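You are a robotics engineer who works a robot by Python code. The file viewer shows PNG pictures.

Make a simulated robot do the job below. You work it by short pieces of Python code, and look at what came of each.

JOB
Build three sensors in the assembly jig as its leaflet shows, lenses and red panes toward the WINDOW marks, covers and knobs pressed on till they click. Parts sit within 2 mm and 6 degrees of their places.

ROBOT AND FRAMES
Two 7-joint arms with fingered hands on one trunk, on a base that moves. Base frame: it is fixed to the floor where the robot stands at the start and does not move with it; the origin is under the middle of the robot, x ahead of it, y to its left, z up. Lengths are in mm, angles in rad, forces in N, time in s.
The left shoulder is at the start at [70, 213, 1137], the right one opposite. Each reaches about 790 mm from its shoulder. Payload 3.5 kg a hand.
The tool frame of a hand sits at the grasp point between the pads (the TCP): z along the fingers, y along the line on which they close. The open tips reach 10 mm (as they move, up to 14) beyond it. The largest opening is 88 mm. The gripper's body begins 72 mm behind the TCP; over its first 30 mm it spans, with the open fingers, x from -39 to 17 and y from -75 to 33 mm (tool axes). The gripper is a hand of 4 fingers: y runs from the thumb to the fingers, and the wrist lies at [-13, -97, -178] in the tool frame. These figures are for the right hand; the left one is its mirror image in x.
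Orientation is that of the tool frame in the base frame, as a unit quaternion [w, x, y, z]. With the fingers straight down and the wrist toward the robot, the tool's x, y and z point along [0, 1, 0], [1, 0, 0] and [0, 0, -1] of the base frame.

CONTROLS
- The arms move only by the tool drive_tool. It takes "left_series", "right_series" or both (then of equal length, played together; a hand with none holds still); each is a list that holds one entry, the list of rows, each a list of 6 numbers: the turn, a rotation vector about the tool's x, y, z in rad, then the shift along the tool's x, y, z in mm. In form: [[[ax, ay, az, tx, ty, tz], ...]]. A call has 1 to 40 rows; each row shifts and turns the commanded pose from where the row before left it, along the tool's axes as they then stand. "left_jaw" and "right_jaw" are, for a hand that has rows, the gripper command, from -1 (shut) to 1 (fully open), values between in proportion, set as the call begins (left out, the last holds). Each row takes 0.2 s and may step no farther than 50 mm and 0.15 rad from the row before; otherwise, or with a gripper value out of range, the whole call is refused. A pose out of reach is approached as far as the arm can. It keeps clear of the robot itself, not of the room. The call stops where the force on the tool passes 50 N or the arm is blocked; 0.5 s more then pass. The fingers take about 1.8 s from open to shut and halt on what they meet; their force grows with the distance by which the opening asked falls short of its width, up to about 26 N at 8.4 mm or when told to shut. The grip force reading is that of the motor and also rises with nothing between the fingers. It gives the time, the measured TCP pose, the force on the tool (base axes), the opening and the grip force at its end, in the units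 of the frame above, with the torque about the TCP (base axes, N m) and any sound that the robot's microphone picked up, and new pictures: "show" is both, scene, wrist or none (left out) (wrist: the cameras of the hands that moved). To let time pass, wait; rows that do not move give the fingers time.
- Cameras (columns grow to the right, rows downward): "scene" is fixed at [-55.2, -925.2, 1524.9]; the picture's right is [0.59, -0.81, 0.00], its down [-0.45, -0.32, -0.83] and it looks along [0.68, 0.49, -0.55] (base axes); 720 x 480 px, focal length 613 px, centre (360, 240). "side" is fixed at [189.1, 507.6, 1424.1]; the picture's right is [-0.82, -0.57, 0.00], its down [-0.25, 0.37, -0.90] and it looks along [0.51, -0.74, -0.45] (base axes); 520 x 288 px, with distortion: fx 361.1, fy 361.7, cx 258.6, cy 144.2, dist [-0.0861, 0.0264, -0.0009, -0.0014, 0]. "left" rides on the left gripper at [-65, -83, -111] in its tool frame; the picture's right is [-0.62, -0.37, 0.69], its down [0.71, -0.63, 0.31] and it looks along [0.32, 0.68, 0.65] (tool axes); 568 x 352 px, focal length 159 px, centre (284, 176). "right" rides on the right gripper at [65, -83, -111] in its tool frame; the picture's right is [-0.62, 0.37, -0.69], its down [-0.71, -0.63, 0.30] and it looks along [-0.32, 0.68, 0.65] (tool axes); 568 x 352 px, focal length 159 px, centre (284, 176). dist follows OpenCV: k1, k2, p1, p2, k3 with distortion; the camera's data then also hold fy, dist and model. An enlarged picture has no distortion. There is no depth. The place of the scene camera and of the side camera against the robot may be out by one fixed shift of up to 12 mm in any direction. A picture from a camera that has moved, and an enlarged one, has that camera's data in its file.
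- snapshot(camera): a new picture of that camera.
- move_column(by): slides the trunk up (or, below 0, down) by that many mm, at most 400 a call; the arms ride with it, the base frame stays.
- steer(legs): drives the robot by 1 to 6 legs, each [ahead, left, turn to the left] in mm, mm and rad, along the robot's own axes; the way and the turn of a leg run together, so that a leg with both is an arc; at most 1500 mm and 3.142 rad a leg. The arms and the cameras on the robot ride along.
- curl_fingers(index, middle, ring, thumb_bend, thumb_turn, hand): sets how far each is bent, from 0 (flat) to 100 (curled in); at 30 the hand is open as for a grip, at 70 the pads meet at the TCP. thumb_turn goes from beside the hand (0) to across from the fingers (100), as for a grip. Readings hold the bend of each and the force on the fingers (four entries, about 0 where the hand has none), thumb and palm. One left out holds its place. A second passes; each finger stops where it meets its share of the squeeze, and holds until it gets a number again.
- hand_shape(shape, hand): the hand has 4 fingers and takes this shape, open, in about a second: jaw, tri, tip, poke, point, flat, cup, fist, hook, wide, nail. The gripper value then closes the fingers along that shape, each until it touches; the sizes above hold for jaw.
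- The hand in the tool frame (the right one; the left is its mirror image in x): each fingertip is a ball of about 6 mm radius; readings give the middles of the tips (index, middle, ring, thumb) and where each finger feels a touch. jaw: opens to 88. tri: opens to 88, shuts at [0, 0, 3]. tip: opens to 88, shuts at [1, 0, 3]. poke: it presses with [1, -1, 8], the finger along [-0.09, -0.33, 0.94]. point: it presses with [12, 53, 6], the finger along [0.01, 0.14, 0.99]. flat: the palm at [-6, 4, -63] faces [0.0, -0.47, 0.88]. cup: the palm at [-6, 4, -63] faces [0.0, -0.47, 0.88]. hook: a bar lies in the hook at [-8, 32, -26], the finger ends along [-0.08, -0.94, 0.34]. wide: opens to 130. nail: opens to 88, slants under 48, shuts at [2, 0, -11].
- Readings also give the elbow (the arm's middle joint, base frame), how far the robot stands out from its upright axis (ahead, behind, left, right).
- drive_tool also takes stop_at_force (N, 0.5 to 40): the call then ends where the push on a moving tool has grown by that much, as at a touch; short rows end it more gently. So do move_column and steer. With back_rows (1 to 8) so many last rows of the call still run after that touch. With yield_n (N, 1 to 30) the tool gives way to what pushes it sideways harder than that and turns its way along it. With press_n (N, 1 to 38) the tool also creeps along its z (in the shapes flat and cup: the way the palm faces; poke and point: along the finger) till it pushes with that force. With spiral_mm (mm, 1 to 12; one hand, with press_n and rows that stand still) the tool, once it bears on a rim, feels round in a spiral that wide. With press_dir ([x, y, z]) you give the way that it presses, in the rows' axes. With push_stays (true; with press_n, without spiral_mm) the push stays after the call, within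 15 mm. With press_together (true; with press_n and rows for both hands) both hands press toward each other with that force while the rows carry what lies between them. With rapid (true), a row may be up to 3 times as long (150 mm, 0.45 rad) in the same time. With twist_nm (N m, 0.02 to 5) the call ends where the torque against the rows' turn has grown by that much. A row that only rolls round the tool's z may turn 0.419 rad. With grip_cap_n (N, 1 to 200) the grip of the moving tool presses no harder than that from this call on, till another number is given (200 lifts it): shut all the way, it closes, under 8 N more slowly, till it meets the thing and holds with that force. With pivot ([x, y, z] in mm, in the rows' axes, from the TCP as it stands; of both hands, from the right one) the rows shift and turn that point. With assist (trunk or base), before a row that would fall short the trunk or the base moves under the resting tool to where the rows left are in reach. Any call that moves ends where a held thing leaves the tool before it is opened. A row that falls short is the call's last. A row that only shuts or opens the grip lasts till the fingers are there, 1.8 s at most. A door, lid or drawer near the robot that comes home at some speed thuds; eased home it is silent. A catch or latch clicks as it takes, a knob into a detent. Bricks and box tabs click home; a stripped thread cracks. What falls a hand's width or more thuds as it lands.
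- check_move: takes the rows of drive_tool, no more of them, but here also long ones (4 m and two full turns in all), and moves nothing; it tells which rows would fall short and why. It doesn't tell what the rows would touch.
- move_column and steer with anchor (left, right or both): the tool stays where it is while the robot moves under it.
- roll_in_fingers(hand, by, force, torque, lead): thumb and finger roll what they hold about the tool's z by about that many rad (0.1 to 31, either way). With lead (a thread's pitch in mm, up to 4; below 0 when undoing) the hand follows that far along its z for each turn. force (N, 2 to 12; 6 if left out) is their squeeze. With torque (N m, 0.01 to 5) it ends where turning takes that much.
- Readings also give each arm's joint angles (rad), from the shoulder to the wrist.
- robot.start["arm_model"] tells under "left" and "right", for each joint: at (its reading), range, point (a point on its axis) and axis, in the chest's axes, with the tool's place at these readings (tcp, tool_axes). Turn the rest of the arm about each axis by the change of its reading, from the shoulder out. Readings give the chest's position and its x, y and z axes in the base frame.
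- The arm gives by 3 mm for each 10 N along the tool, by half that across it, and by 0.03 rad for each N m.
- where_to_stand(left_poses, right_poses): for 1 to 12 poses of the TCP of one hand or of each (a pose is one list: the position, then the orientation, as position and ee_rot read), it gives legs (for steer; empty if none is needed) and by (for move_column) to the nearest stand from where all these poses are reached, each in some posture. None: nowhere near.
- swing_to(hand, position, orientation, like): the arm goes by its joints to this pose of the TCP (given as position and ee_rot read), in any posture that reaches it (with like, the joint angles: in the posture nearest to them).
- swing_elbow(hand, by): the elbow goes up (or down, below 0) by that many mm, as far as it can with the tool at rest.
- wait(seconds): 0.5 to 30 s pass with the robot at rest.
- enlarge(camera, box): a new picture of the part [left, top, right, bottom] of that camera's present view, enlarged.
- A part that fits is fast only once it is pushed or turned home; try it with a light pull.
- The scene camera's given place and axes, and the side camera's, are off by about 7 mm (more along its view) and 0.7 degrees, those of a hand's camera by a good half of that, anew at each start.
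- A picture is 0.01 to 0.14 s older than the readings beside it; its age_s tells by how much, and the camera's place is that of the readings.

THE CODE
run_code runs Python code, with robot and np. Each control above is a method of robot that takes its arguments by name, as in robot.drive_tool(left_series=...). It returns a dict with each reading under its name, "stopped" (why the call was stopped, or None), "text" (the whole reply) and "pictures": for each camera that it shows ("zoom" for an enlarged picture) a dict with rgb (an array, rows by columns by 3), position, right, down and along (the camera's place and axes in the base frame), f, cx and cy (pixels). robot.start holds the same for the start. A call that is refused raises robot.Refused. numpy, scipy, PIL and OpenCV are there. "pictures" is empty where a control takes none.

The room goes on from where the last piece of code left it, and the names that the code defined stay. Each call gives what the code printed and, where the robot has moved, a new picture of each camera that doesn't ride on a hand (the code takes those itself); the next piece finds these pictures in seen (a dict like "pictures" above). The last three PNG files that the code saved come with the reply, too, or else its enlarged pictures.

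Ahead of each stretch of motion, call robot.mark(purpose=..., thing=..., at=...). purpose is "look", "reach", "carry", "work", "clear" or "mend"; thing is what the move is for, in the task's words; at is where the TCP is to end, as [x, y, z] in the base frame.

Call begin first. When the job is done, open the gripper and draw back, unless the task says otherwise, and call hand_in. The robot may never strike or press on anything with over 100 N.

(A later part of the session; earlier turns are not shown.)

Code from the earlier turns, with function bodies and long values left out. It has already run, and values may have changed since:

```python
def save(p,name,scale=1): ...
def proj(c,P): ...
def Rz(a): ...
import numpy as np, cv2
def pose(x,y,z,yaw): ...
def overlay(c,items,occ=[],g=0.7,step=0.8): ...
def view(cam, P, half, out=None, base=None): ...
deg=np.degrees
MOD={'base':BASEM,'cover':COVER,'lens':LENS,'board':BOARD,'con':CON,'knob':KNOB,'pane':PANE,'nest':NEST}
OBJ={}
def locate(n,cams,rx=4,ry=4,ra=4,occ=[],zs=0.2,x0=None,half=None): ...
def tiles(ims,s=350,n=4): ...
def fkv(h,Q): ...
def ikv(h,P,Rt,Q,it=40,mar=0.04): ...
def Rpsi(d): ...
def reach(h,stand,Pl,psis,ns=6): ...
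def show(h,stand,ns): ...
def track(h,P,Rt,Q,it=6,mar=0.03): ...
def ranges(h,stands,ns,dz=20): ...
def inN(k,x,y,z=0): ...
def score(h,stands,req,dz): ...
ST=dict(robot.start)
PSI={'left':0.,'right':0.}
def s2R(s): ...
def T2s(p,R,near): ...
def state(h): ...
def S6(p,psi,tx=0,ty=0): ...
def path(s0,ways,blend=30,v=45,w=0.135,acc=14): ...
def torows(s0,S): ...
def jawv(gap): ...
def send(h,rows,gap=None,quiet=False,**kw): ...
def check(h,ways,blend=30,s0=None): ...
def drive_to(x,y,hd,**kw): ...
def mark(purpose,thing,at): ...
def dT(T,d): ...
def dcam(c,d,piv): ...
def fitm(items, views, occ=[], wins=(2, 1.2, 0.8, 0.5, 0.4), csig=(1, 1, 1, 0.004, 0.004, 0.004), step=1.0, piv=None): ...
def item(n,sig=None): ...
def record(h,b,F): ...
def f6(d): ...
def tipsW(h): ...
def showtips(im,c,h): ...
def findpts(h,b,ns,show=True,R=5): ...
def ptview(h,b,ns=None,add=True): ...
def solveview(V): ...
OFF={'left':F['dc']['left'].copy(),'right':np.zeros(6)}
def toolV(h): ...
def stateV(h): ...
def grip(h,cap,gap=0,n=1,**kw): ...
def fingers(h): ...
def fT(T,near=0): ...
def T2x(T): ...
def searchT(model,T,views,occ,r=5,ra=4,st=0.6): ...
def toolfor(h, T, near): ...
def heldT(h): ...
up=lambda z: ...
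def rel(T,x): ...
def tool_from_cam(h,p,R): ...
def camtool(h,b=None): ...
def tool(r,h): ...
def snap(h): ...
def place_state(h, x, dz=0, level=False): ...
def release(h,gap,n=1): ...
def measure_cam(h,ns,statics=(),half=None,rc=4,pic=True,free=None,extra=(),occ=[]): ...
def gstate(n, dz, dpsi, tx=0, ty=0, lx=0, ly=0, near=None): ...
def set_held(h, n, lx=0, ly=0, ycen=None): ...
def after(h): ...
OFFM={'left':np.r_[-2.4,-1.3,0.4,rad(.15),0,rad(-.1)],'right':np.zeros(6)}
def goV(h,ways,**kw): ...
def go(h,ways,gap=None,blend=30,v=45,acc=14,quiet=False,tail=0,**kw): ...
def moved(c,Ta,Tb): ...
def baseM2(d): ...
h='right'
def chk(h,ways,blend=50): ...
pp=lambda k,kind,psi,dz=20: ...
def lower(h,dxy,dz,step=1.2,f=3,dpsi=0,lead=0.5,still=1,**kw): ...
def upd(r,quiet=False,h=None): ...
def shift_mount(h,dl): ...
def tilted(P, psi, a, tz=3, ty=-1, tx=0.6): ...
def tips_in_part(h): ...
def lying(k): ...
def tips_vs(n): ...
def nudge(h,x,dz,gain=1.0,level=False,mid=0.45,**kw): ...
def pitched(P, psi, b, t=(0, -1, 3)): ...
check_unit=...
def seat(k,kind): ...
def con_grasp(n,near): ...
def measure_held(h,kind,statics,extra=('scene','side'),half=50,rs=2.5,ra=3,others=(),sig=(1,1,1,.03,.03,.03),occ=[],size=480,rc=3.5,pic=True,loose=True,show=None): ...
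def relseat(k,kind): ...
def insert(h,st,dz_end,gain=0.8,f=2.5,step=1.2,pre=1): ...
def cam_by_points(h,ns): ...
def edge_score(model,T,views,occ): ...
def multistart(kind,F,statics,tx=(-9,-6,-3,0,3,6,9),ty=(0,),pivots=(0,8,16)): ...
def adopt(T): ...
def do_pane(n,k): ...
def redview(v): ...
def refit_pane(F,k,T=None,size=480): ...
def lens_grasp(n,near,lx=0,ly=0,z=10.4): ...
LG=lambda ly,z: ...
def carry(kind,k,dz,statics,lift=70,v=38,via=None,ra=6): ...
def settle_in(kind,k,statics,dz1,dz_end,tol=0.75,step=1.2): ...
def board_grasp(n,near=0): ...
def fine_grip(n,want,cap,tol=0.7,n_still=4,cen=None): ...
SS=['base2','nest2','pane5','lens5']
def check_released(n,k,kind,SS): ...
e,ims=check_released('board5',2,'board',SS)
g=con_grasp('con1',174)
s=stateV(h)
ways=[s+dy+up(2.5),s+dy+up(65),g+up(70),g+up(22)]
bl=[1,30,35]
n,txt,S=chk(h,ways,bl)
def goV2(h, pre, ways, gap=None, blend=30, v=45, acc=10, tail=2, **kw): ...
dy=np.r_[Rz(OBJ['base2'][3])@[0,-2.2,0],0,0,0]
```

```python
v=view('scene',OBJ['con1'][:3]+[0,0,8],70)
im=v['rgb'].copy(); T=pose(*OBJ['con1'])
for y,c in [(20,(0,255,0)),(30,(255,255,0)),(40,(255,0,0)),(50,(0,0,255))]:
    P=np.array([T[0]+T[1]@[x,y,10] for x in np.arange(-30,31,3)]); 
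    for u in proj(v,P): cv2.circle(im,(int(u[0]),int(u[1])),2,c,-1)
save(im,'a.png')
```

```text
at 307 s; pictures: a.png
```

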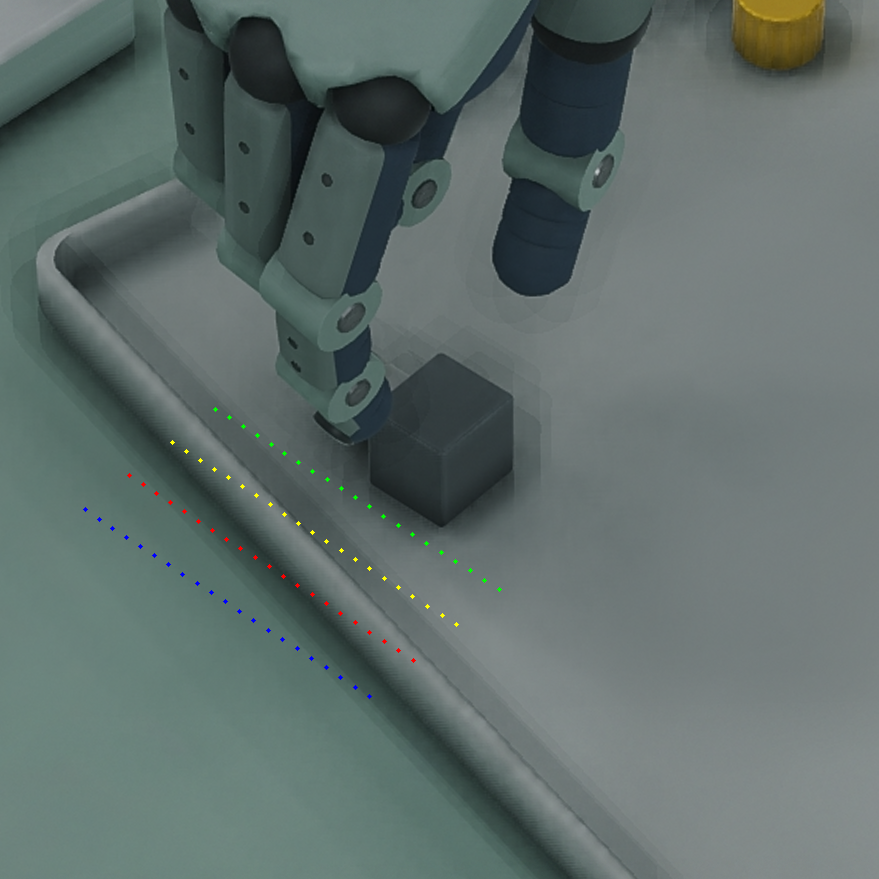

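```python
g=con_grasp('con1',174)
r=goV(h,[g+up(10),g+up(.3)],gap=25.5,acc=5,v=8,blend=5,tail=2)
F=measure_cam(h,['con1'],extra=('scene','side')); tips_vs('con1'); print(ST['right_fingertips'])
```

```text
right t 308.2 s [ 489.3 -560.1  870.1  172.8    0.1    0. ] F [-0.1, 0.0, 0.2] gap 24.4 ff [0.1, 0.1, 0.0, 0.1, 0.0, 0.0]
cam off [-1.18  0.63  1.88] mm [0.02 0.01 0.02] deg [('ri', 0, 82, 0.07), ('sc', 0, 90, 0.09), ('si', 0, 164, 0.23)]
toolV [ 488.1  -559.44  872.    172.79    0.11    0.01]
tips in part frame [[-1.2, 19.5, 11.6], [-1.3, -19.7, 11.5]]
[[-0.6, 19.6, 2.7], [-8.3, -3.1, -39.9], [-20.7, -6.6, -45.7], [-0.5, -19.6, 2.7]]
at 308 s; pictures: scene, side, a.png
```

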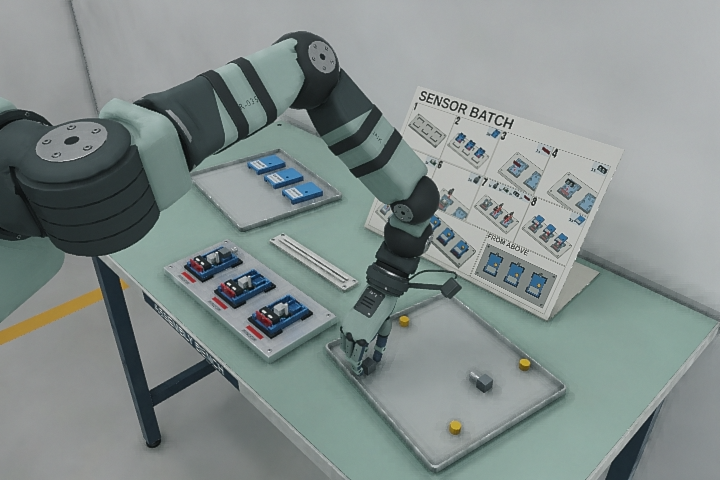

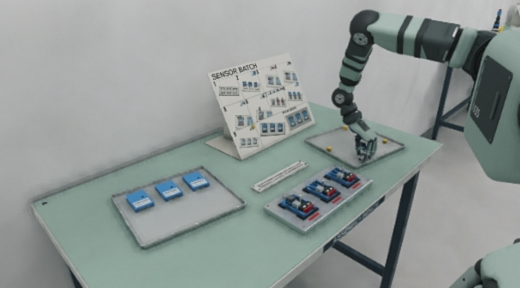

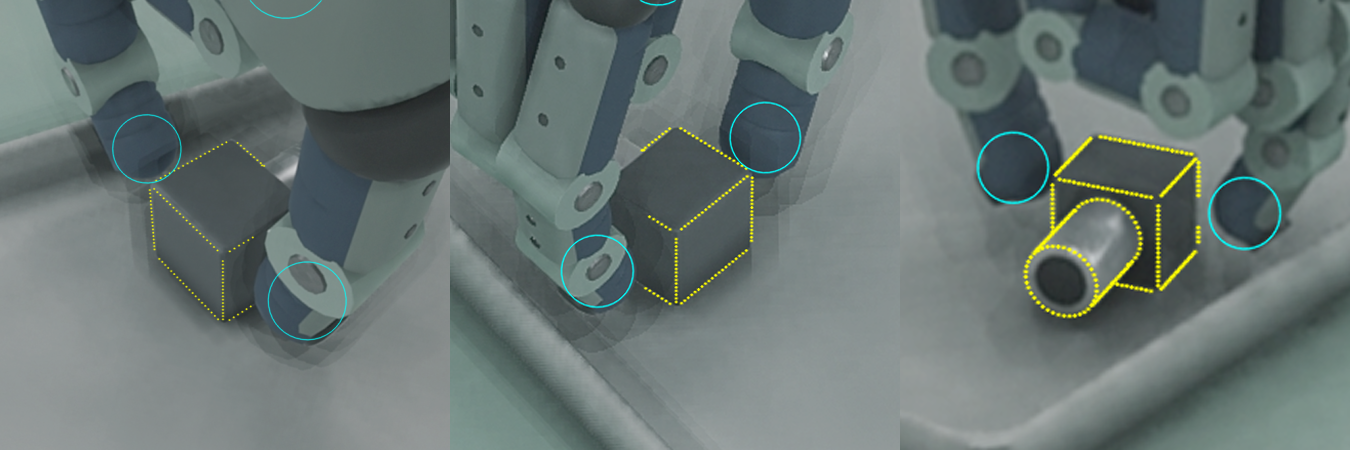

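```python
r=fine_grip('con1',[-2.6,-0.8,10.4],6,tol=1.1,n_still=8); tips_in_part(h); print(r['right_touch'])
SS=['base1','nest1','pane4','lens4','board4']
ff=r['right_finger forces']
if ff[0]>3 and ff[4]>3 and 12<r['right_finger_gap']<20:
    F=carry('con',1,16,SS,lift=75)
```

```text
pinch error [1.31 0.68 1.14]
right t 311.0 s [ 488.7 -561.6  868.5  172.7    0.2    0.1] F [0.15, -0.15, 0.07] gap 13.0 ff [5.6, 0.0, 0.1, 0.0, 5.6, 0.0]
tips [[-0.7, 14.0, 3.3], [-8.2, -2.4, -49.3], [-20.5, -4.0, -54.0], [0.1, -11.6, 3.6]]
predicted in hand [-3.12  2.   13.11]
tips in part: index [-2.43 11.99  9.82] thumb [ -3.27 -13.61   9.48] bend [62.0, 100.0, 100.0, 65.0, 100.0]
[[0.0, 10.9, 3.9], None, None, [0.1, -7.6, 3.4]]
17 every row is in reach
right t 315.5 s [ 532.8 -287.5  899.9   79.1   -0.    -0.6] F [0.4, 0.5, -0.2] gap 12.5 ff [5.2, 0.1, 0.0, 0.0, 5.2, 0.0]
[[-0.7, 14.0, 3.3], [-7.7, -2.1, -49.5], [-21.3, -2.8, -55.1], [0.1, -11.6, 3.6]] [477.1, -447.8, 1355.4]
cam off [-1.11 -0.05  0.49] mm [ 0.06 -0.17 -0.03] deg fit [('ri', 0, 44, 0.08), ('ri', 1, 767, 0.06), ('sc', 0, 70, 0.08), ('sc', 1, 599, 0.07), ('si', 0, 70, 0.08), ('si', 1, 534, 0.1)]
in hand [-2.74  1.38 11.25] change [ 0.37 -0.62 -1.86] [1.78 1.48 2.21]
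rel [-2.26 -0.26 15.24] yaw -2.34 tilt [0.91 1.64]
tips in part: index [-2.74 12.27  8.28] thumb [ -2.57 -13.32   7.14] bend [62.0, 100.0, 100.0, 66.0, 100.0]
at 316 s; pictures: scene, side, a.png
```

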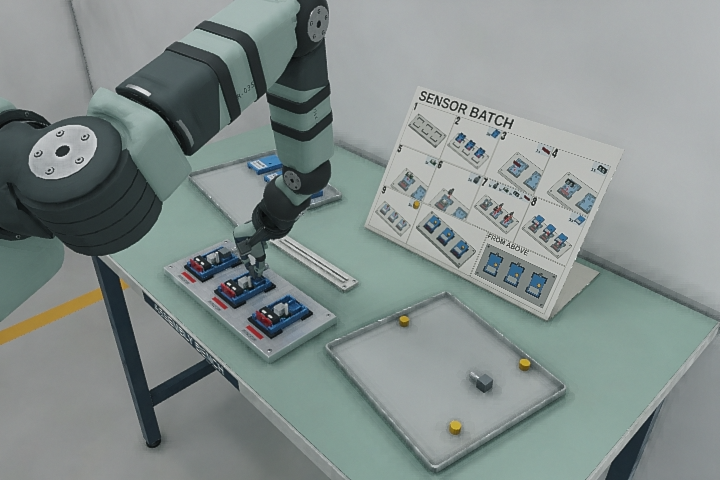

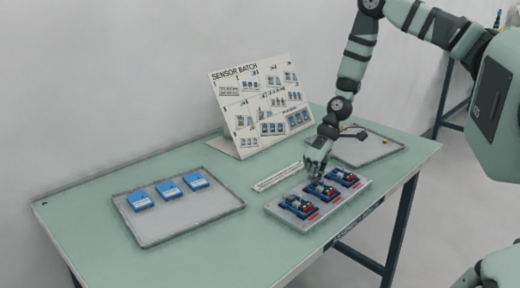

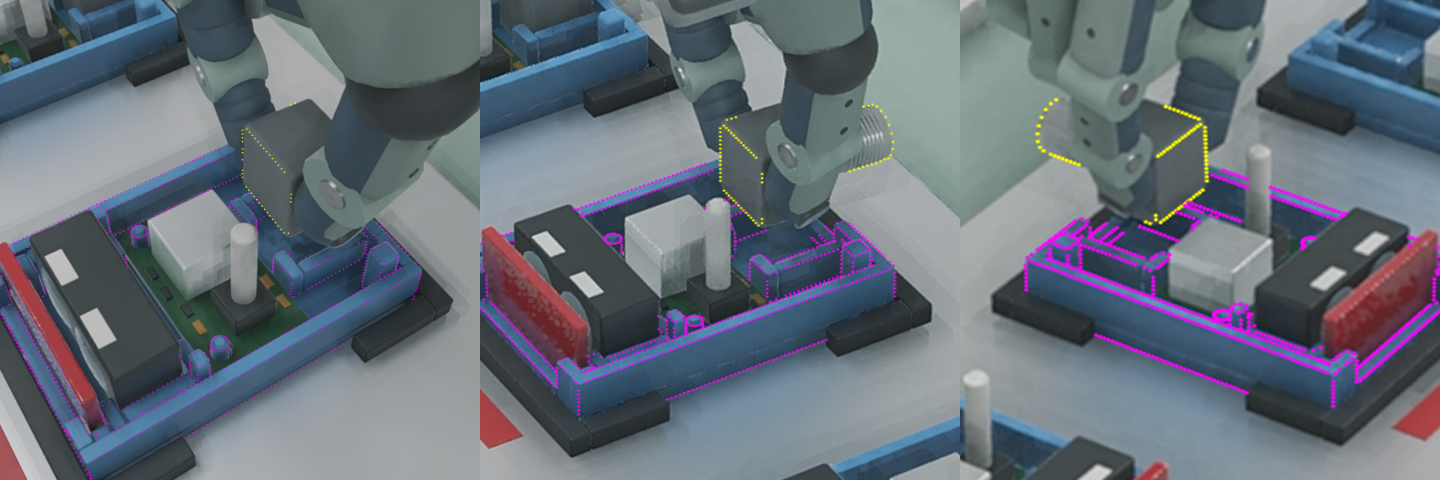

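```python
for m in MOD['base']: print(m)
print(rel(pose(*seat(1,'con')),OBJ['base1'])[0])
nudge(h,seat(1,'con'),9.5,0.9,level=True,tail=2)
F=measure_held(h,'con',SS,rs=1.5,ra=2); after(h); e=relseat(1,'con'); tips_in_part(h)
```

```text
('box', array([-37.93, -25.9 ,   0.  ]), array([37.93, 25.9 ,  3.2 ]), True)
('box', array([-37.93, -17.13,   3.2 ]), array([-35.07,  17.13,   5.11]), True)
('box', array([35.07, -6.65,  3.2 ]), array([37.93,  6.65,  5.7 ]), True)
('box', array([-37.93,  23.04,   3.2 ]), array([37.93, 25.9 , 12.27]), True)
('box', array([-37.93,  17.13,   3.2 ]), array([-35.07,  23.04,  12.27]), True)
('box', array([35.07,  6.65,  3.2 ]), array([37.93, 23.04, 12.27]), True)
('box', array([-31.08,  16.6 ,   3.2 ]), array([-28.15,  22.  ,  10.29]), True)
('box', array([-13.44,  12.49,   3.2 ]), array([-10.56,  19.17,  10.29]), True)
('box', array([-28.15,  19.17,   3.2 ]), array([-13.44,  22.  ,  10.29]), True)
('box', array([15.15,  5.27,  3.2 ]), array([18.1 , 12.33, 10.29]), True)
('box', array([18.1 ,  9.31,  3.2 ]), array([35.07, 12.33, 10.29]), True)
('cyl', array([-5.04, 16.56,  3.2 ]), 2, np.float64(1.820064979115539), np.float64(6.0253292910219285), True)
('box', array([29.75, 17.76,  3.2 ]), array([34.22, 22.22, 15.75]), True)
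('box', array([-13.21,  19.28,   3.2 ]), array([-10.37,  22.12,  15.75]), True)
('box', array([-37.93, -25.9 ,   3.2 ]), array([ 37.93, -23.04,  12.27]), True)
('box', array([-37.93, -23.04,   3.2 ]), array([-35.07, -17.13,  12.27]), True)
('box', array([ 35.07, -23.04,   3.2 ]), array([37.93, -6.65, 12.27]), True)
('box', array([-31.08, -22.  ,   3.2 ]), array([-28.15, -16.6 ,  10.29]), True)
('box', array([-13.44, -19.17,   3.2 ]), array([-10.56, -12.49,  10.29]), True)
('box', array([-28.15, -22.  ,   3.2 ]), array([-13.44, -19.17,  10.29]), True)
('box', array([ 15.15, -12.33,   3.2 ]), array([18.1 , -5.27, 10.29]), True)
('box', array([ 18.1 , -12.33,   3.2 ]), array([35.07, -9.31, 10.29]), True)
('cyl', array([ -5.04, -16.56,   3.2 ]), 2, np.float64(1.820064979115539), np.float64(6.0253292910219285), True)
('box', array([ 29.75, -22.22,   3.2 ]), array([ 34.22, -17.76,  15.75]), True)
('box', array([-13.21, -22.12,   3.2 ]), array([-10.37, -19.28,  15.75]), True)
('box', array([-35.1,  20.7,   3.2]), array([-31.08,  23.  ,  10.29]), True)
('box', array([-35.1, -23. ,   3.2]), array([-31.08, -20.7 ,  10.29]), True)
[26.55 -0.    4.05]
cmd [ 1.87 -0.52 -5.83  2.32  1.53 -1.13]
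cam off [-0.52  1.69  0.57] mm [ 0.06 -0.2   0.01] deg fit [('ri', 0, 52, 0.04), ('ri', 1, 696, 0.07), ('sc', 0, 69, 0.06), ('sc', 1, 541, 0.07), ('si', 0, 70, 0.09), ('si', 1, 485, 0.1)]
in hand [-2.61  1.05 11.16] change [ 0.13 -0.33 -0.09] [1.12 0.39 0.76]
got [ 1.6  -0.97 -5.48  2.14  1.22 -1.2 ] excess [-0.28 -0.45  0.35 -0.17 -0.3  -0.07]
rel [-0.46 -0.87  9.9 ] yaw -0.97 tilt [0.27 1.39]
tips in part: index [-2.84 12.41  8.43] thumb [ -2.31 -13.15   6.8 ] bend [62.0, 100.0, 100.0, 66.0, 100.0]
at 317 s; pictures: scene, side, a.png
```

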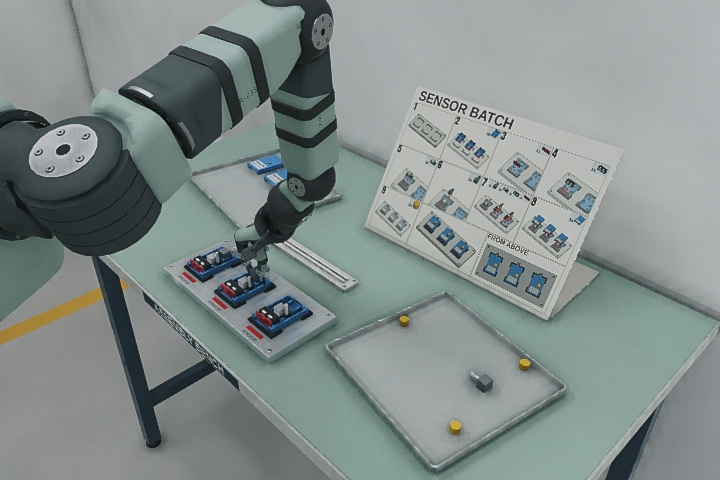

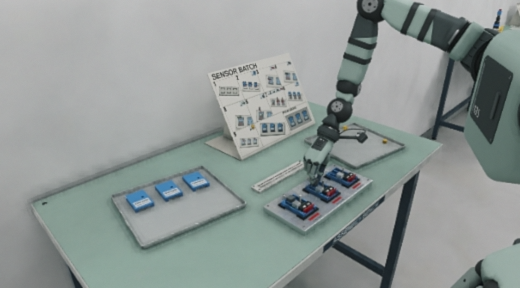

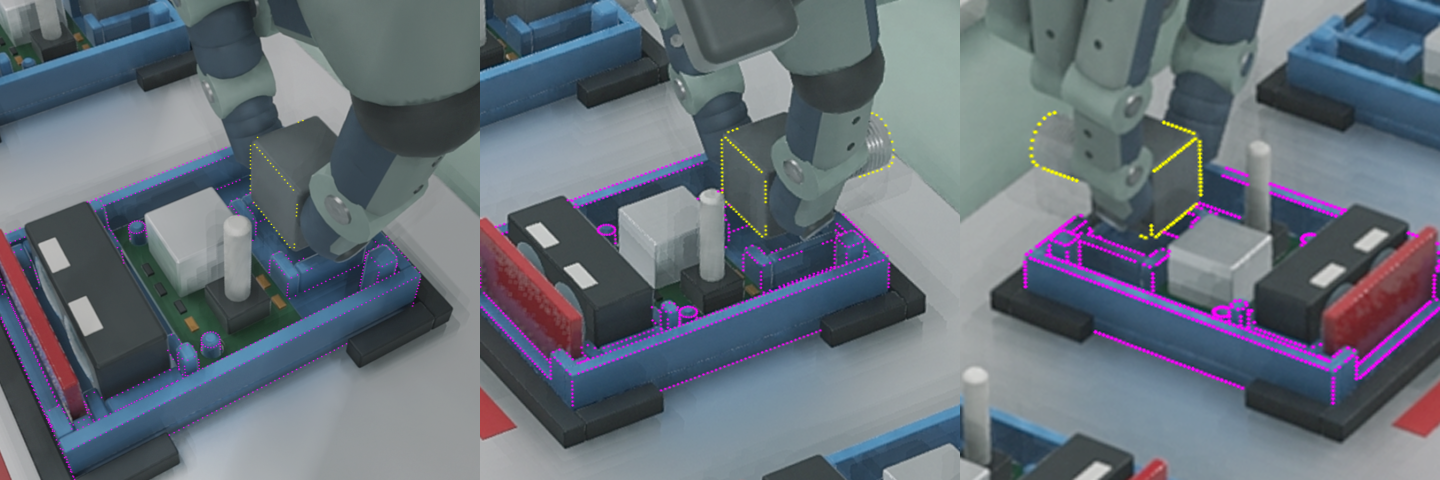

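```python
s,r=insert(h,seat(1,'con'),2.8,gain=0.85,step=1.0,pre=1)
F=measure_held(h,'con',SS,rs=1.5,ra=2,sig=(1,1,1.5,.06,.06,.04)); print('got',stateV(h)-s); e=relseat(1,'con'); print(ST['right_touch'])
```

```text
cmd [ 0.63  0.71 -7.1   0.97  0.03  0.02]
right t 318.9 s [ 535.3 -288.2  888.1   82.4    1.2   -1.5] F [-0.9, -1.2, 0.7] gap 12.4 ff [4.9, 0.0, 0.1, 0.0, 5.9, 0.0]
pane4 moved [ 0.31 -0.06]
cam off [-1.57  1.06  0.09] mm [ 0.09 -0.32  0.04] deg fit [('ri', 0, 34, 0.06), ('ri', 1, 650, 0.06), ('sc', 0, 47, 0.09), ('sc', 1, 518, 0.07), ('si', 0, 54, 0.13), ('si', 1, 438, 0.1)]
in hand [-3.11  0.65 11.  ] change [-0.5  -0.4  -0.16] [-0.98 -2.22 -0.19]
got [ 0.37  1.36 -6.64  1.21  0.07  0.18]
rel [-0.16  0.17  3.42] yaw 0.31 tilt [-1.77  0.3 ]
[[0.0, 9.2, 2.8], None, None, [-0.6, -8.2, 2.6]]
at 319 s; pictures: scene, side, a.png
```

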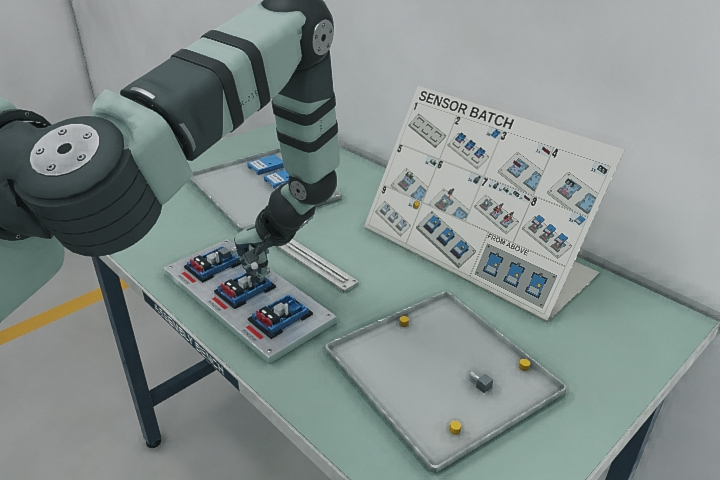

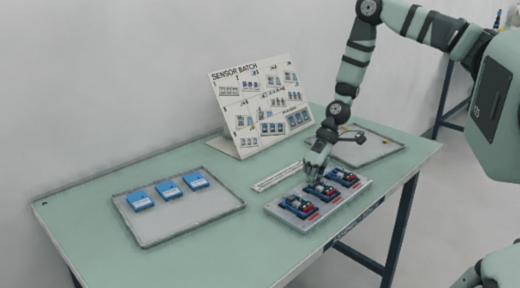

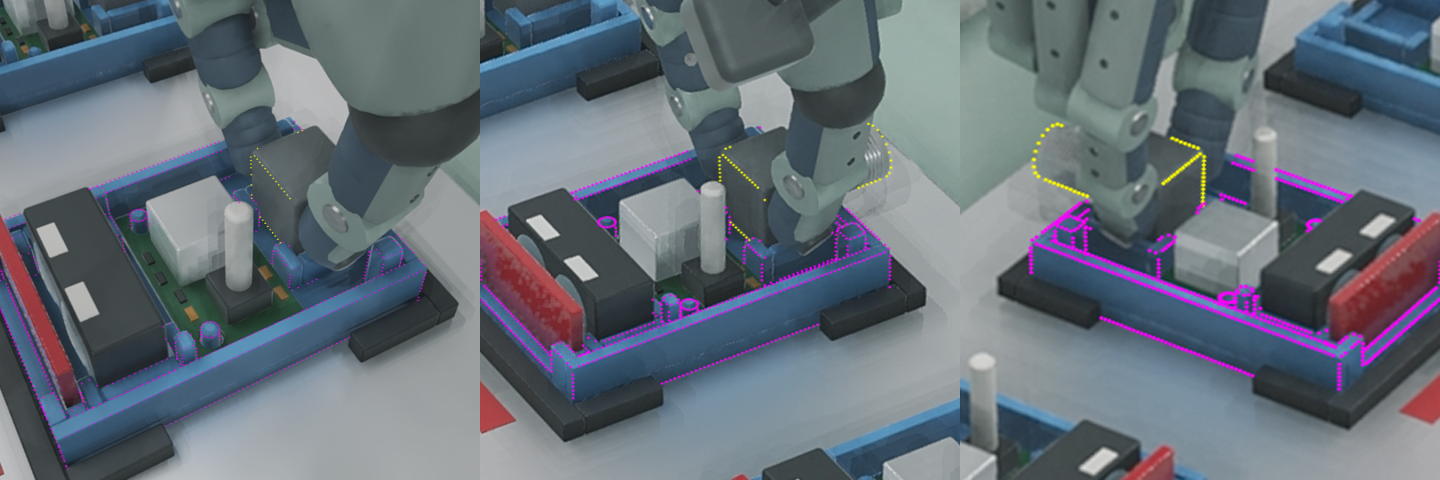

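```python
mark('clear','connector',stateV(h)+up(60))
r=release(h,22.5)
e,ims=check_released('con4',1,'con',SS); print(ST['right_touch'])
save(tiles(ims,450,3),'a.png')
```

```text
right t 320.3 s [ 535.  -287.5  888.3   82.5    1.3   -1.5] F [-0.12, -0.26, -0.02] gap 20.0 ff [0.0, 0.1, 0.0, 0.1, 0.1, 0.1]
con4 [-0.88  0.04  0.14] yaw -0.33 tilt [0.48 0.92]
[[0.0, 9.2, 2.8], None, None, [-0.6, -8.2, 2.6]]
at 320 s; pictures: scene, side, a.png
```

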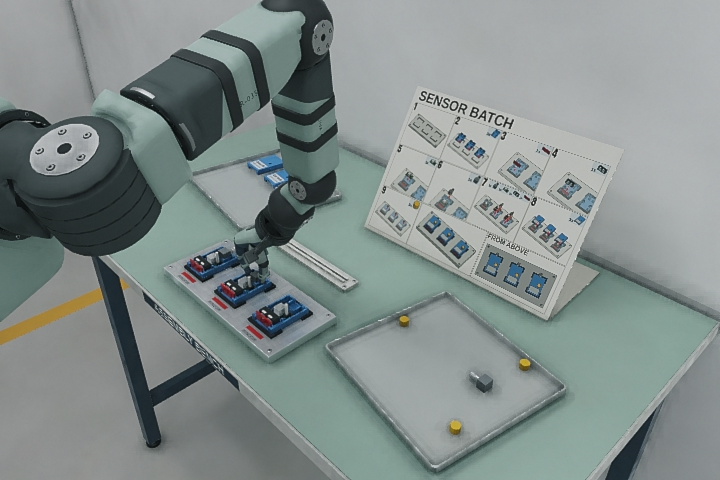

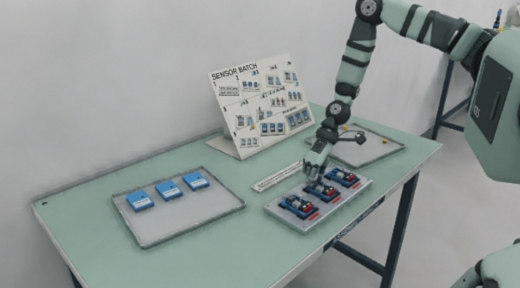

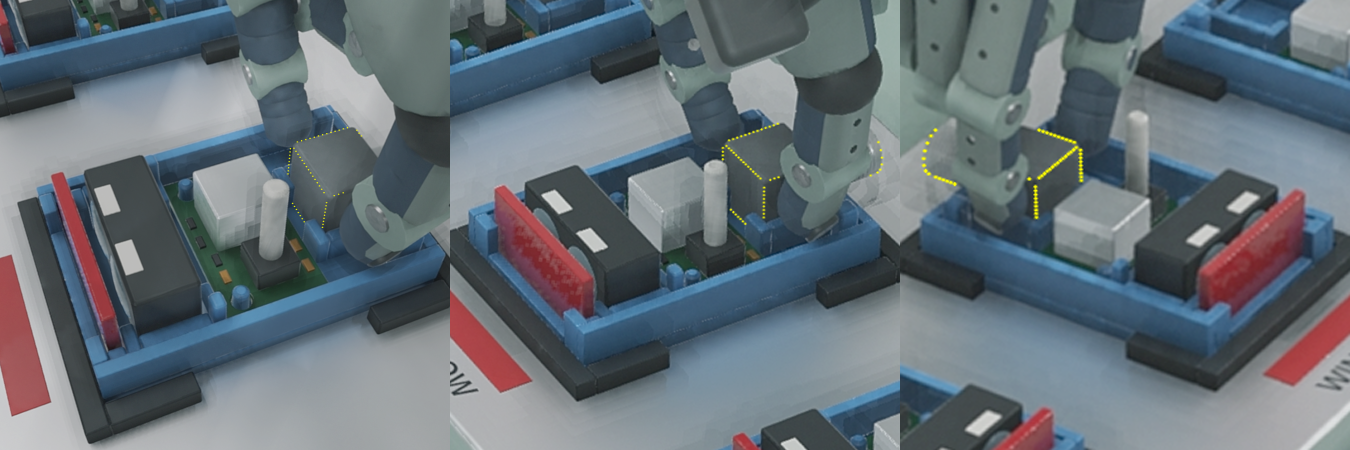

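```python
g=con_grasp('con2',165); s=stateV(h); print(g)
ways=[s+up(65),g+up(70),g+up(22)]; bl=[30,35]
n,txt,S=chk(h,ways,bl); print(n,txt)
if txt=='every row is in reach':
    mark('reach','connector',g)
    r=goV(h,ways,blend=bl,acc=9,tail=2)
    F=measure_cam(h,['con2'],extra=('scene','side'),free=['con2']); tips_vs('con2')
    F2=check_unit(1,['pane4','lens4','board4','con4'])
```

```text
[ 557.88 -717.36  871.19  164.94    0.      0.  ]
16 every row is in reach
right t 324.7 s [ 560.8 -720.8  891.1  164.9    0.2    0.4] F [0.2, -0.1, 0.8] gap 20.0 ff [0.0, 0.0, 0.1, 0.1, 0.0, 0.0]
con2 moved [0.11 0.32 0.12] -0.18
cam off [-1.9   1.46  1.6 ] mm [-0.03  0.01  0.03] deg [('ri', 0, 78, 0.12), ('sc', 0, 105, 0.12), ('si', 0, 161, 0.12)]
toolV [ 558.88 -719.34  892.67  164.89    0.2     0.39]
tips in part frame [[-4.2, 16.9, 31.2], [-3.9, -19.6, 31.8]]
base1 [-0.12  0.5   0.26] yaw 0.02 tilt [-0.    0.01]
pane4 [ 0.31  0.55 -0.31] yaw -0.43 tilt [-0.37  0.69]
lens4 [-0.45  0.11 -0.12] yaw -1.00 tilt [0.58 0.04]
board4 [0.13 0.43 0.19] yaw 0.02 tilt [ 0.2  -0.32]
con4 [-0.72  0.21  0.13] yaw -0.01 tilt [ 0.87 -0.1 ]
at 325 s; pictures: scene, side, a.png, b.png
```

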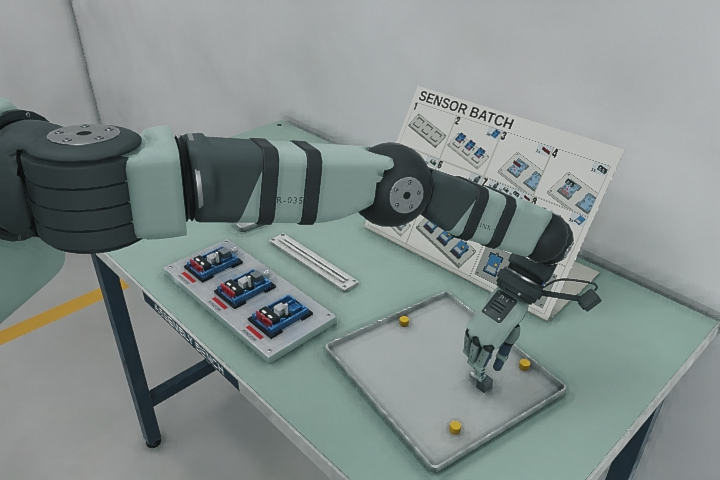

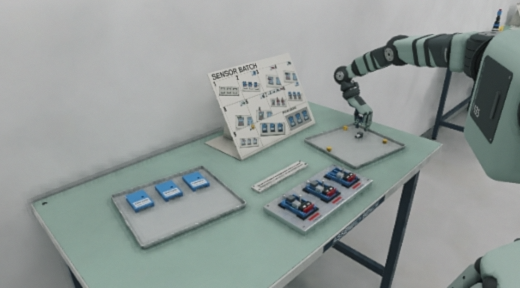

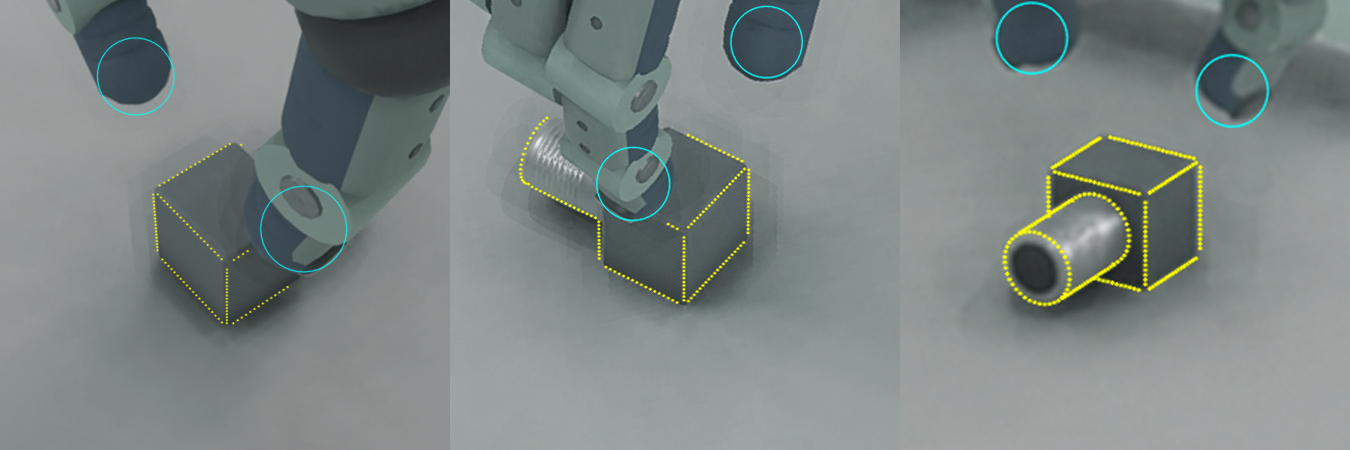

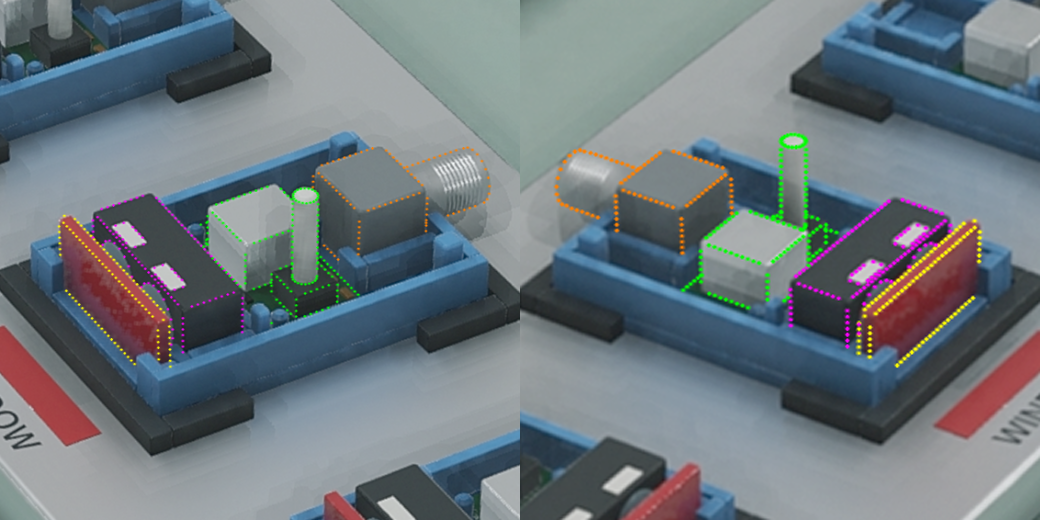

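```python
g=con_grasp('con2',165)
r=goV(h,[g+up(10),g+up(0)],gap=25.5,acc=5,v=8,blend=5,tail=2)
F=measure_cam(h,['con2'],extra=('scene','side')); tips_vs('con2'); print(ST['right_fingertips'])
p,R=toolV(h); T=pose(*OBJ['con2']); tp=((np.array(ST[h+'_fingertips'])@R.T+p-T[0])@T[1])[[0,3]].mean(0); print(tp)
```

```text
right t 326.8 s [ 560.3 -717.9  870.4  164.9    0.1   -0.2] F [0.2, -0.3, -0.2] gap 22.7 ff [0.0, 0.0, 0.0, 0.0, 0.0, 0.0]
cam off [-2.02  0.94  2.07] mm [0.01 0.   0.02] deg [('ri', 0, 83, 0.06), ('sc', 0, 74, 0.08), ('si', 0, 154, 0.11)]
toolV [ 558.28 -716.92  872.5   164.89    0.12   -0.21]
tips in part frame [[-2.3, 19.4, 11.0], [-2.0, -20.2, 11.7]]
[[-0.1, 19.4, 3.5], [-7.1, -2.9, -38.6], [-20.4, -6.1, -46.4], [-0.3, -20.2, 3.0]]
[-2.19 -0.37 11.35]
at 327 s; pictures: scene, side, a.png
```

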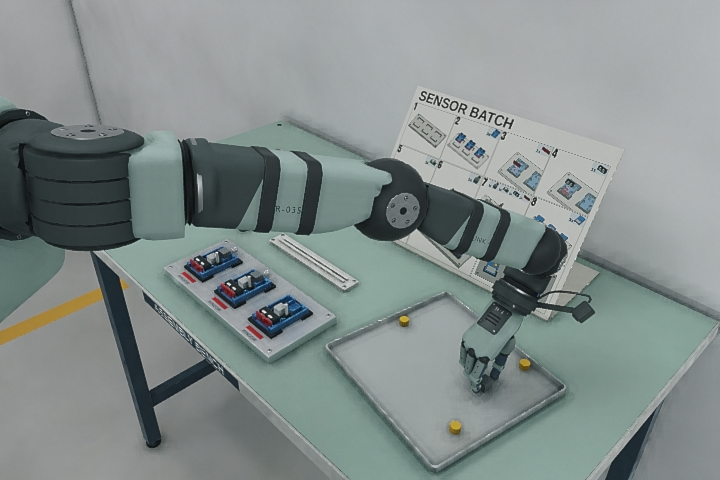

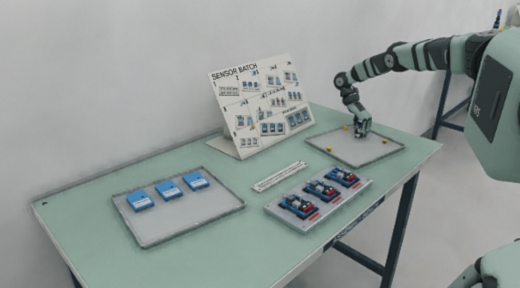

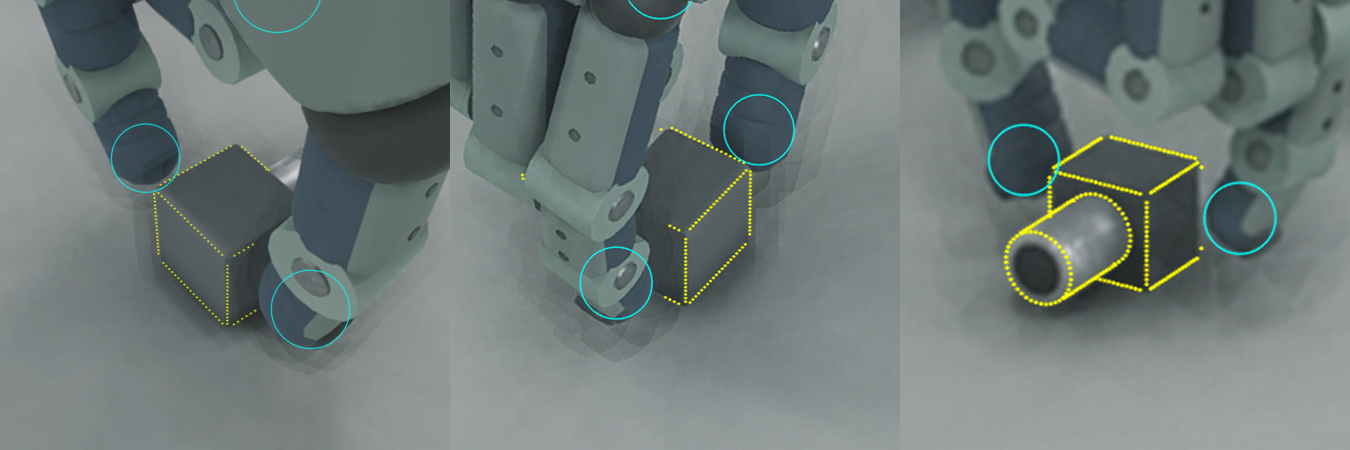

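```python
r=fine_grip('con2',[-2.6,-0.8,10.4],6,tol=1.1,n_still=8); tips_in_part(h); print(r['right_touch'])
SS=['base2','nest2','pane5','lens5','board5']
ff=r['right_finger forces']
if ff[0]>3 and ff[4]>3 and 11<r['right_finger_gap']<20:
    F=carry('con',2,17,SS,lift=75)
```

```text
pinch error [0.41 0.43 0.95]
right t 329.2 s [ 559.9 -718.1  870.2  164.8    0.1   -0.1] F [0.12, 0.03, 0.02] gap 11.8 ff [6.5, 0.1, 0.0, 0.0, 6.6, 0.0]
tips [[-0.1, 12.6, 4.1], [-7.2, -2.0, -50.6], [-20.9, -4.4, -54.5], [0.0, -12.5, 3.0]]
predicted in hand [-2.37  0.85 14.6 ]
tips in part: index [-2.31 11.77 10.47] thumb [ -2.38 -13.33  11.62] bend [63.0, 100.0, 100.0, 64.0, 100.0]
[[-0.1, 9.7, 4.1], None, None, [0.2, -8.7, 2.5]]
16 every row is in reach
right t 334.1 s [ 518.3 -384.9  902.9   79.4   -0.3   -0.1] F [0.4, -0.5, -0.4] gap 10.7 ff [5.9, 0.0, 0.0, 0.0, 6.0, 0.0]
[[-0.1, 12.6, 4.1], [-7.2, -2.0, -50.6], [-20.7, -4.3, -55.0], [0.0, -12.5, 3.0]] [479.7, -465.6, 1356.7]
pane5 moved [-0.35  0.09]
cam off [-2.13  0.93 -0.25] mm [-0.02 -0.07  0.05] deg fit [('ri', 0, 63, 0.08), ('ri', 1, 827, 0.1), ('sc', 0, 74, 0.1), ('sc', 1, 622, 0.07), ('si', 0, 76, 0.07), ('si', 1, 527, 0.09)]
in hand [-1.56  0.51 13.05] change [ 0.81 -0.34 -1.55] [1.5  1.19 0.63]
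rel [-1.42  1.08 15.68] yaw -0.59 tilt [1.06 1.62]
tips in part: index [-1.82 11.85  9.2 ] thumb [ -1.62 -13.27   9.7 ] bend [63.0, 100.0, 100.0, 65.0, 100.0]
at 334 s; pictures: scene, side, a.png
```

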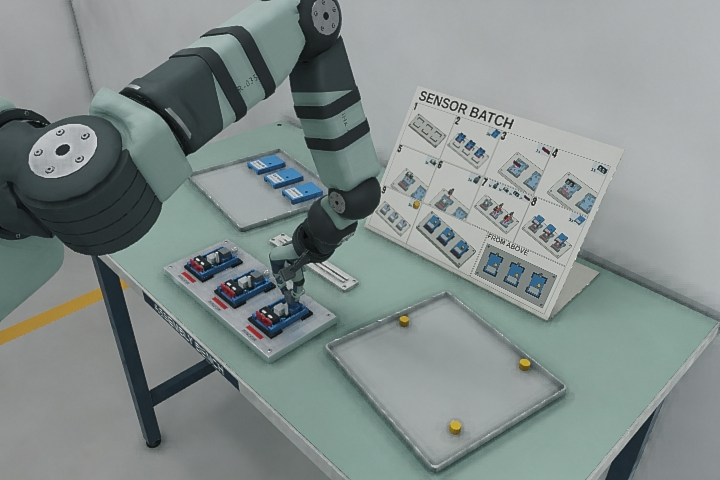

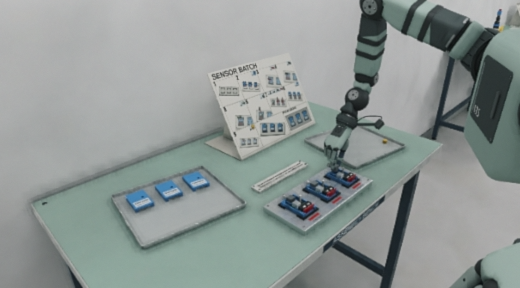

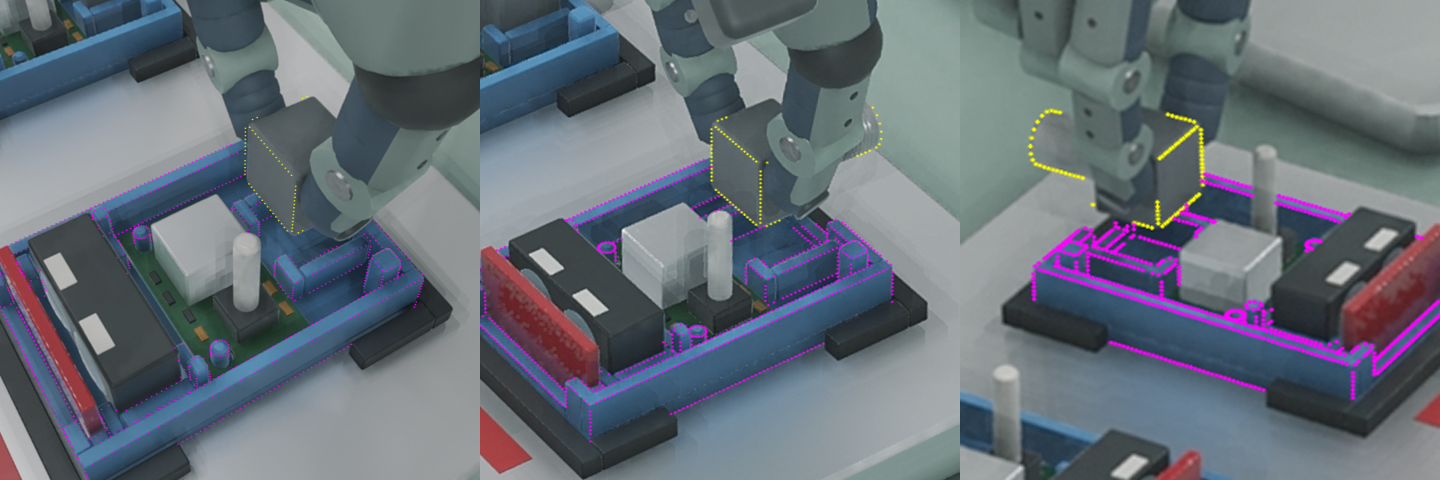

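```python
F,ok=settle_in('con',2,SS,9.5,0.8,tol=1.0,step=1.1); print(ok); tips_in_part(h)
```

```text
cmd [ 0.81 -1.5  -6.23  0.57  1.41 -1.33]
cam off [-1.2   1.04 -0.06] mm [-0.02 -0.19  0.02] deg fit [('ri', 0, 63, 0.06), ('ri', 1, 752, 0.08), ('sc', 0, 69, 0.07), ('sc', 1, 566, 0.07), ('si', 0, 76, 0.14), ('si', 1, 492, 0.09)]
in hand [-1.49 -0.08 13.09] change [ 0.07 -0.59  0.04] [1.26 1.25 1.17]
got [ 0.97 -2.33 -6.5   0.51  1.47 -1.32] excess [ 0.17 -0.83 -0.28 -0.06  0.06  0.  ]
rel [ 0.17 -1.21  9.14] yaw -1.26 tilt [1.29 1.18]
False
tips in part: index [-2.21 12.2   9.48] thumb [ -1.51 -12.91   9.44] bend [63.0, 100.0, 100.0, 65.0, 100.0]
at 335 s; pictures: scene, side, a.png
```

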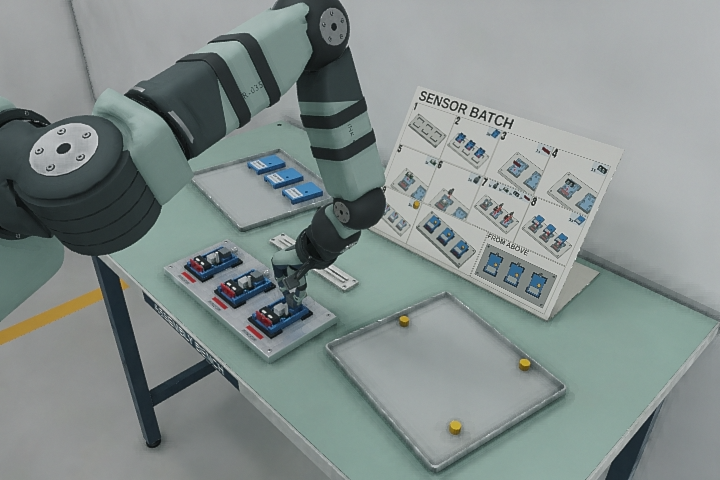

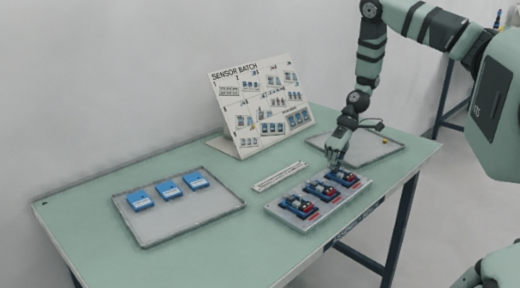

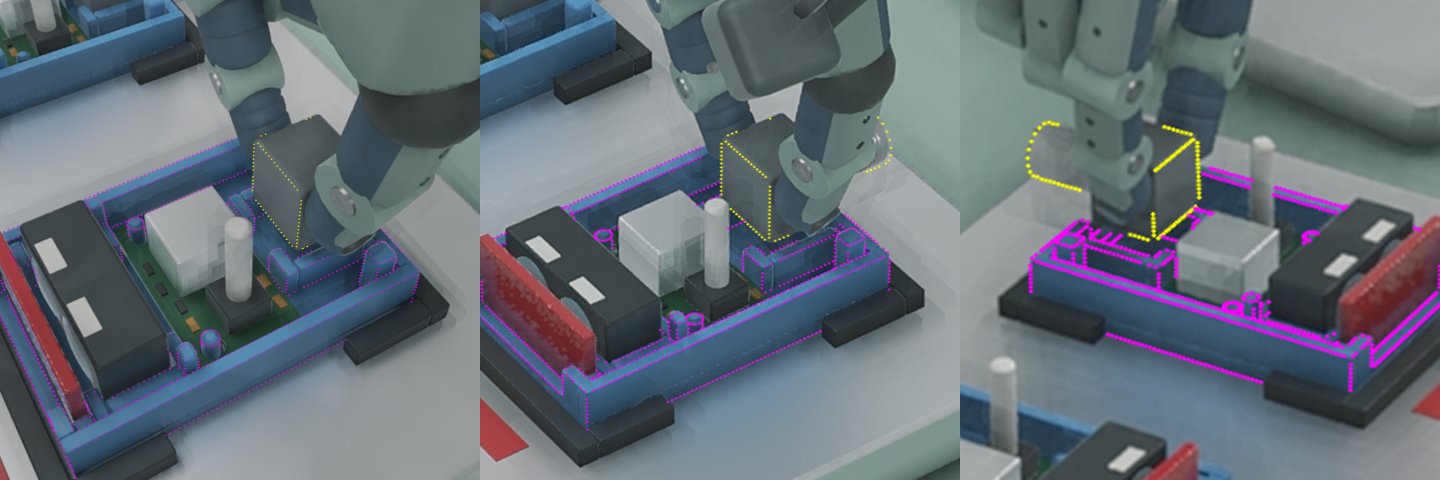

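```python
s,r=insert(h,seat(2,'con'),0.9,gain=0.7,step=1.1,pre=1)
F=measure_held(h,'con',SS,rs=1.5,ra=2,sig=(1,1,1.5,.06,.06,.04)); print('got',stateV(h)-s); e=relseat(2,'con'); print(ST['right_touch'])
```

```text
cmd [ 0.06  1.18 -8.24  1.26  0.03  0.03]
right t 337.4 s [ 519.1 -386.3  888.4   80.9    1.1   -1.2] F [0.5, 1.2, 0.4] gap 10.6 ff [6.2, 0.0, 0.1, 0.0, 6.4, 0.1]
base2 moved [-0.07 -0.3 ]
cam off [-1.84  0.53 -0.02] mm [ 0.06 -0.35  0.01] deg fit [('ri', 0, 46, 0.04), ('ri', 1, 672, 0.07), ('sc', 0, 48, 0.07), ('sc', 1, 519, 0.06), ('si', 0, 55, 0.1), ('si', 1, 432, 0.09)]
in hand [-1.57 -0.05 13.22] change [-0.08  0.03  0.13] [ 0.51 -0.67 -0.61]
got [ 0.06  0.56 -7.77  0.96 -0.   -0.01]
rel [ 0.23 -0.19  1.23] yaw 0.46 tilt [0.51 1.73]
[[-0.3, 9.5, 3.8], None, None, [-0.2, -9.4, 2.8]]
at 337 s; pictures: scene, side, a.png
```

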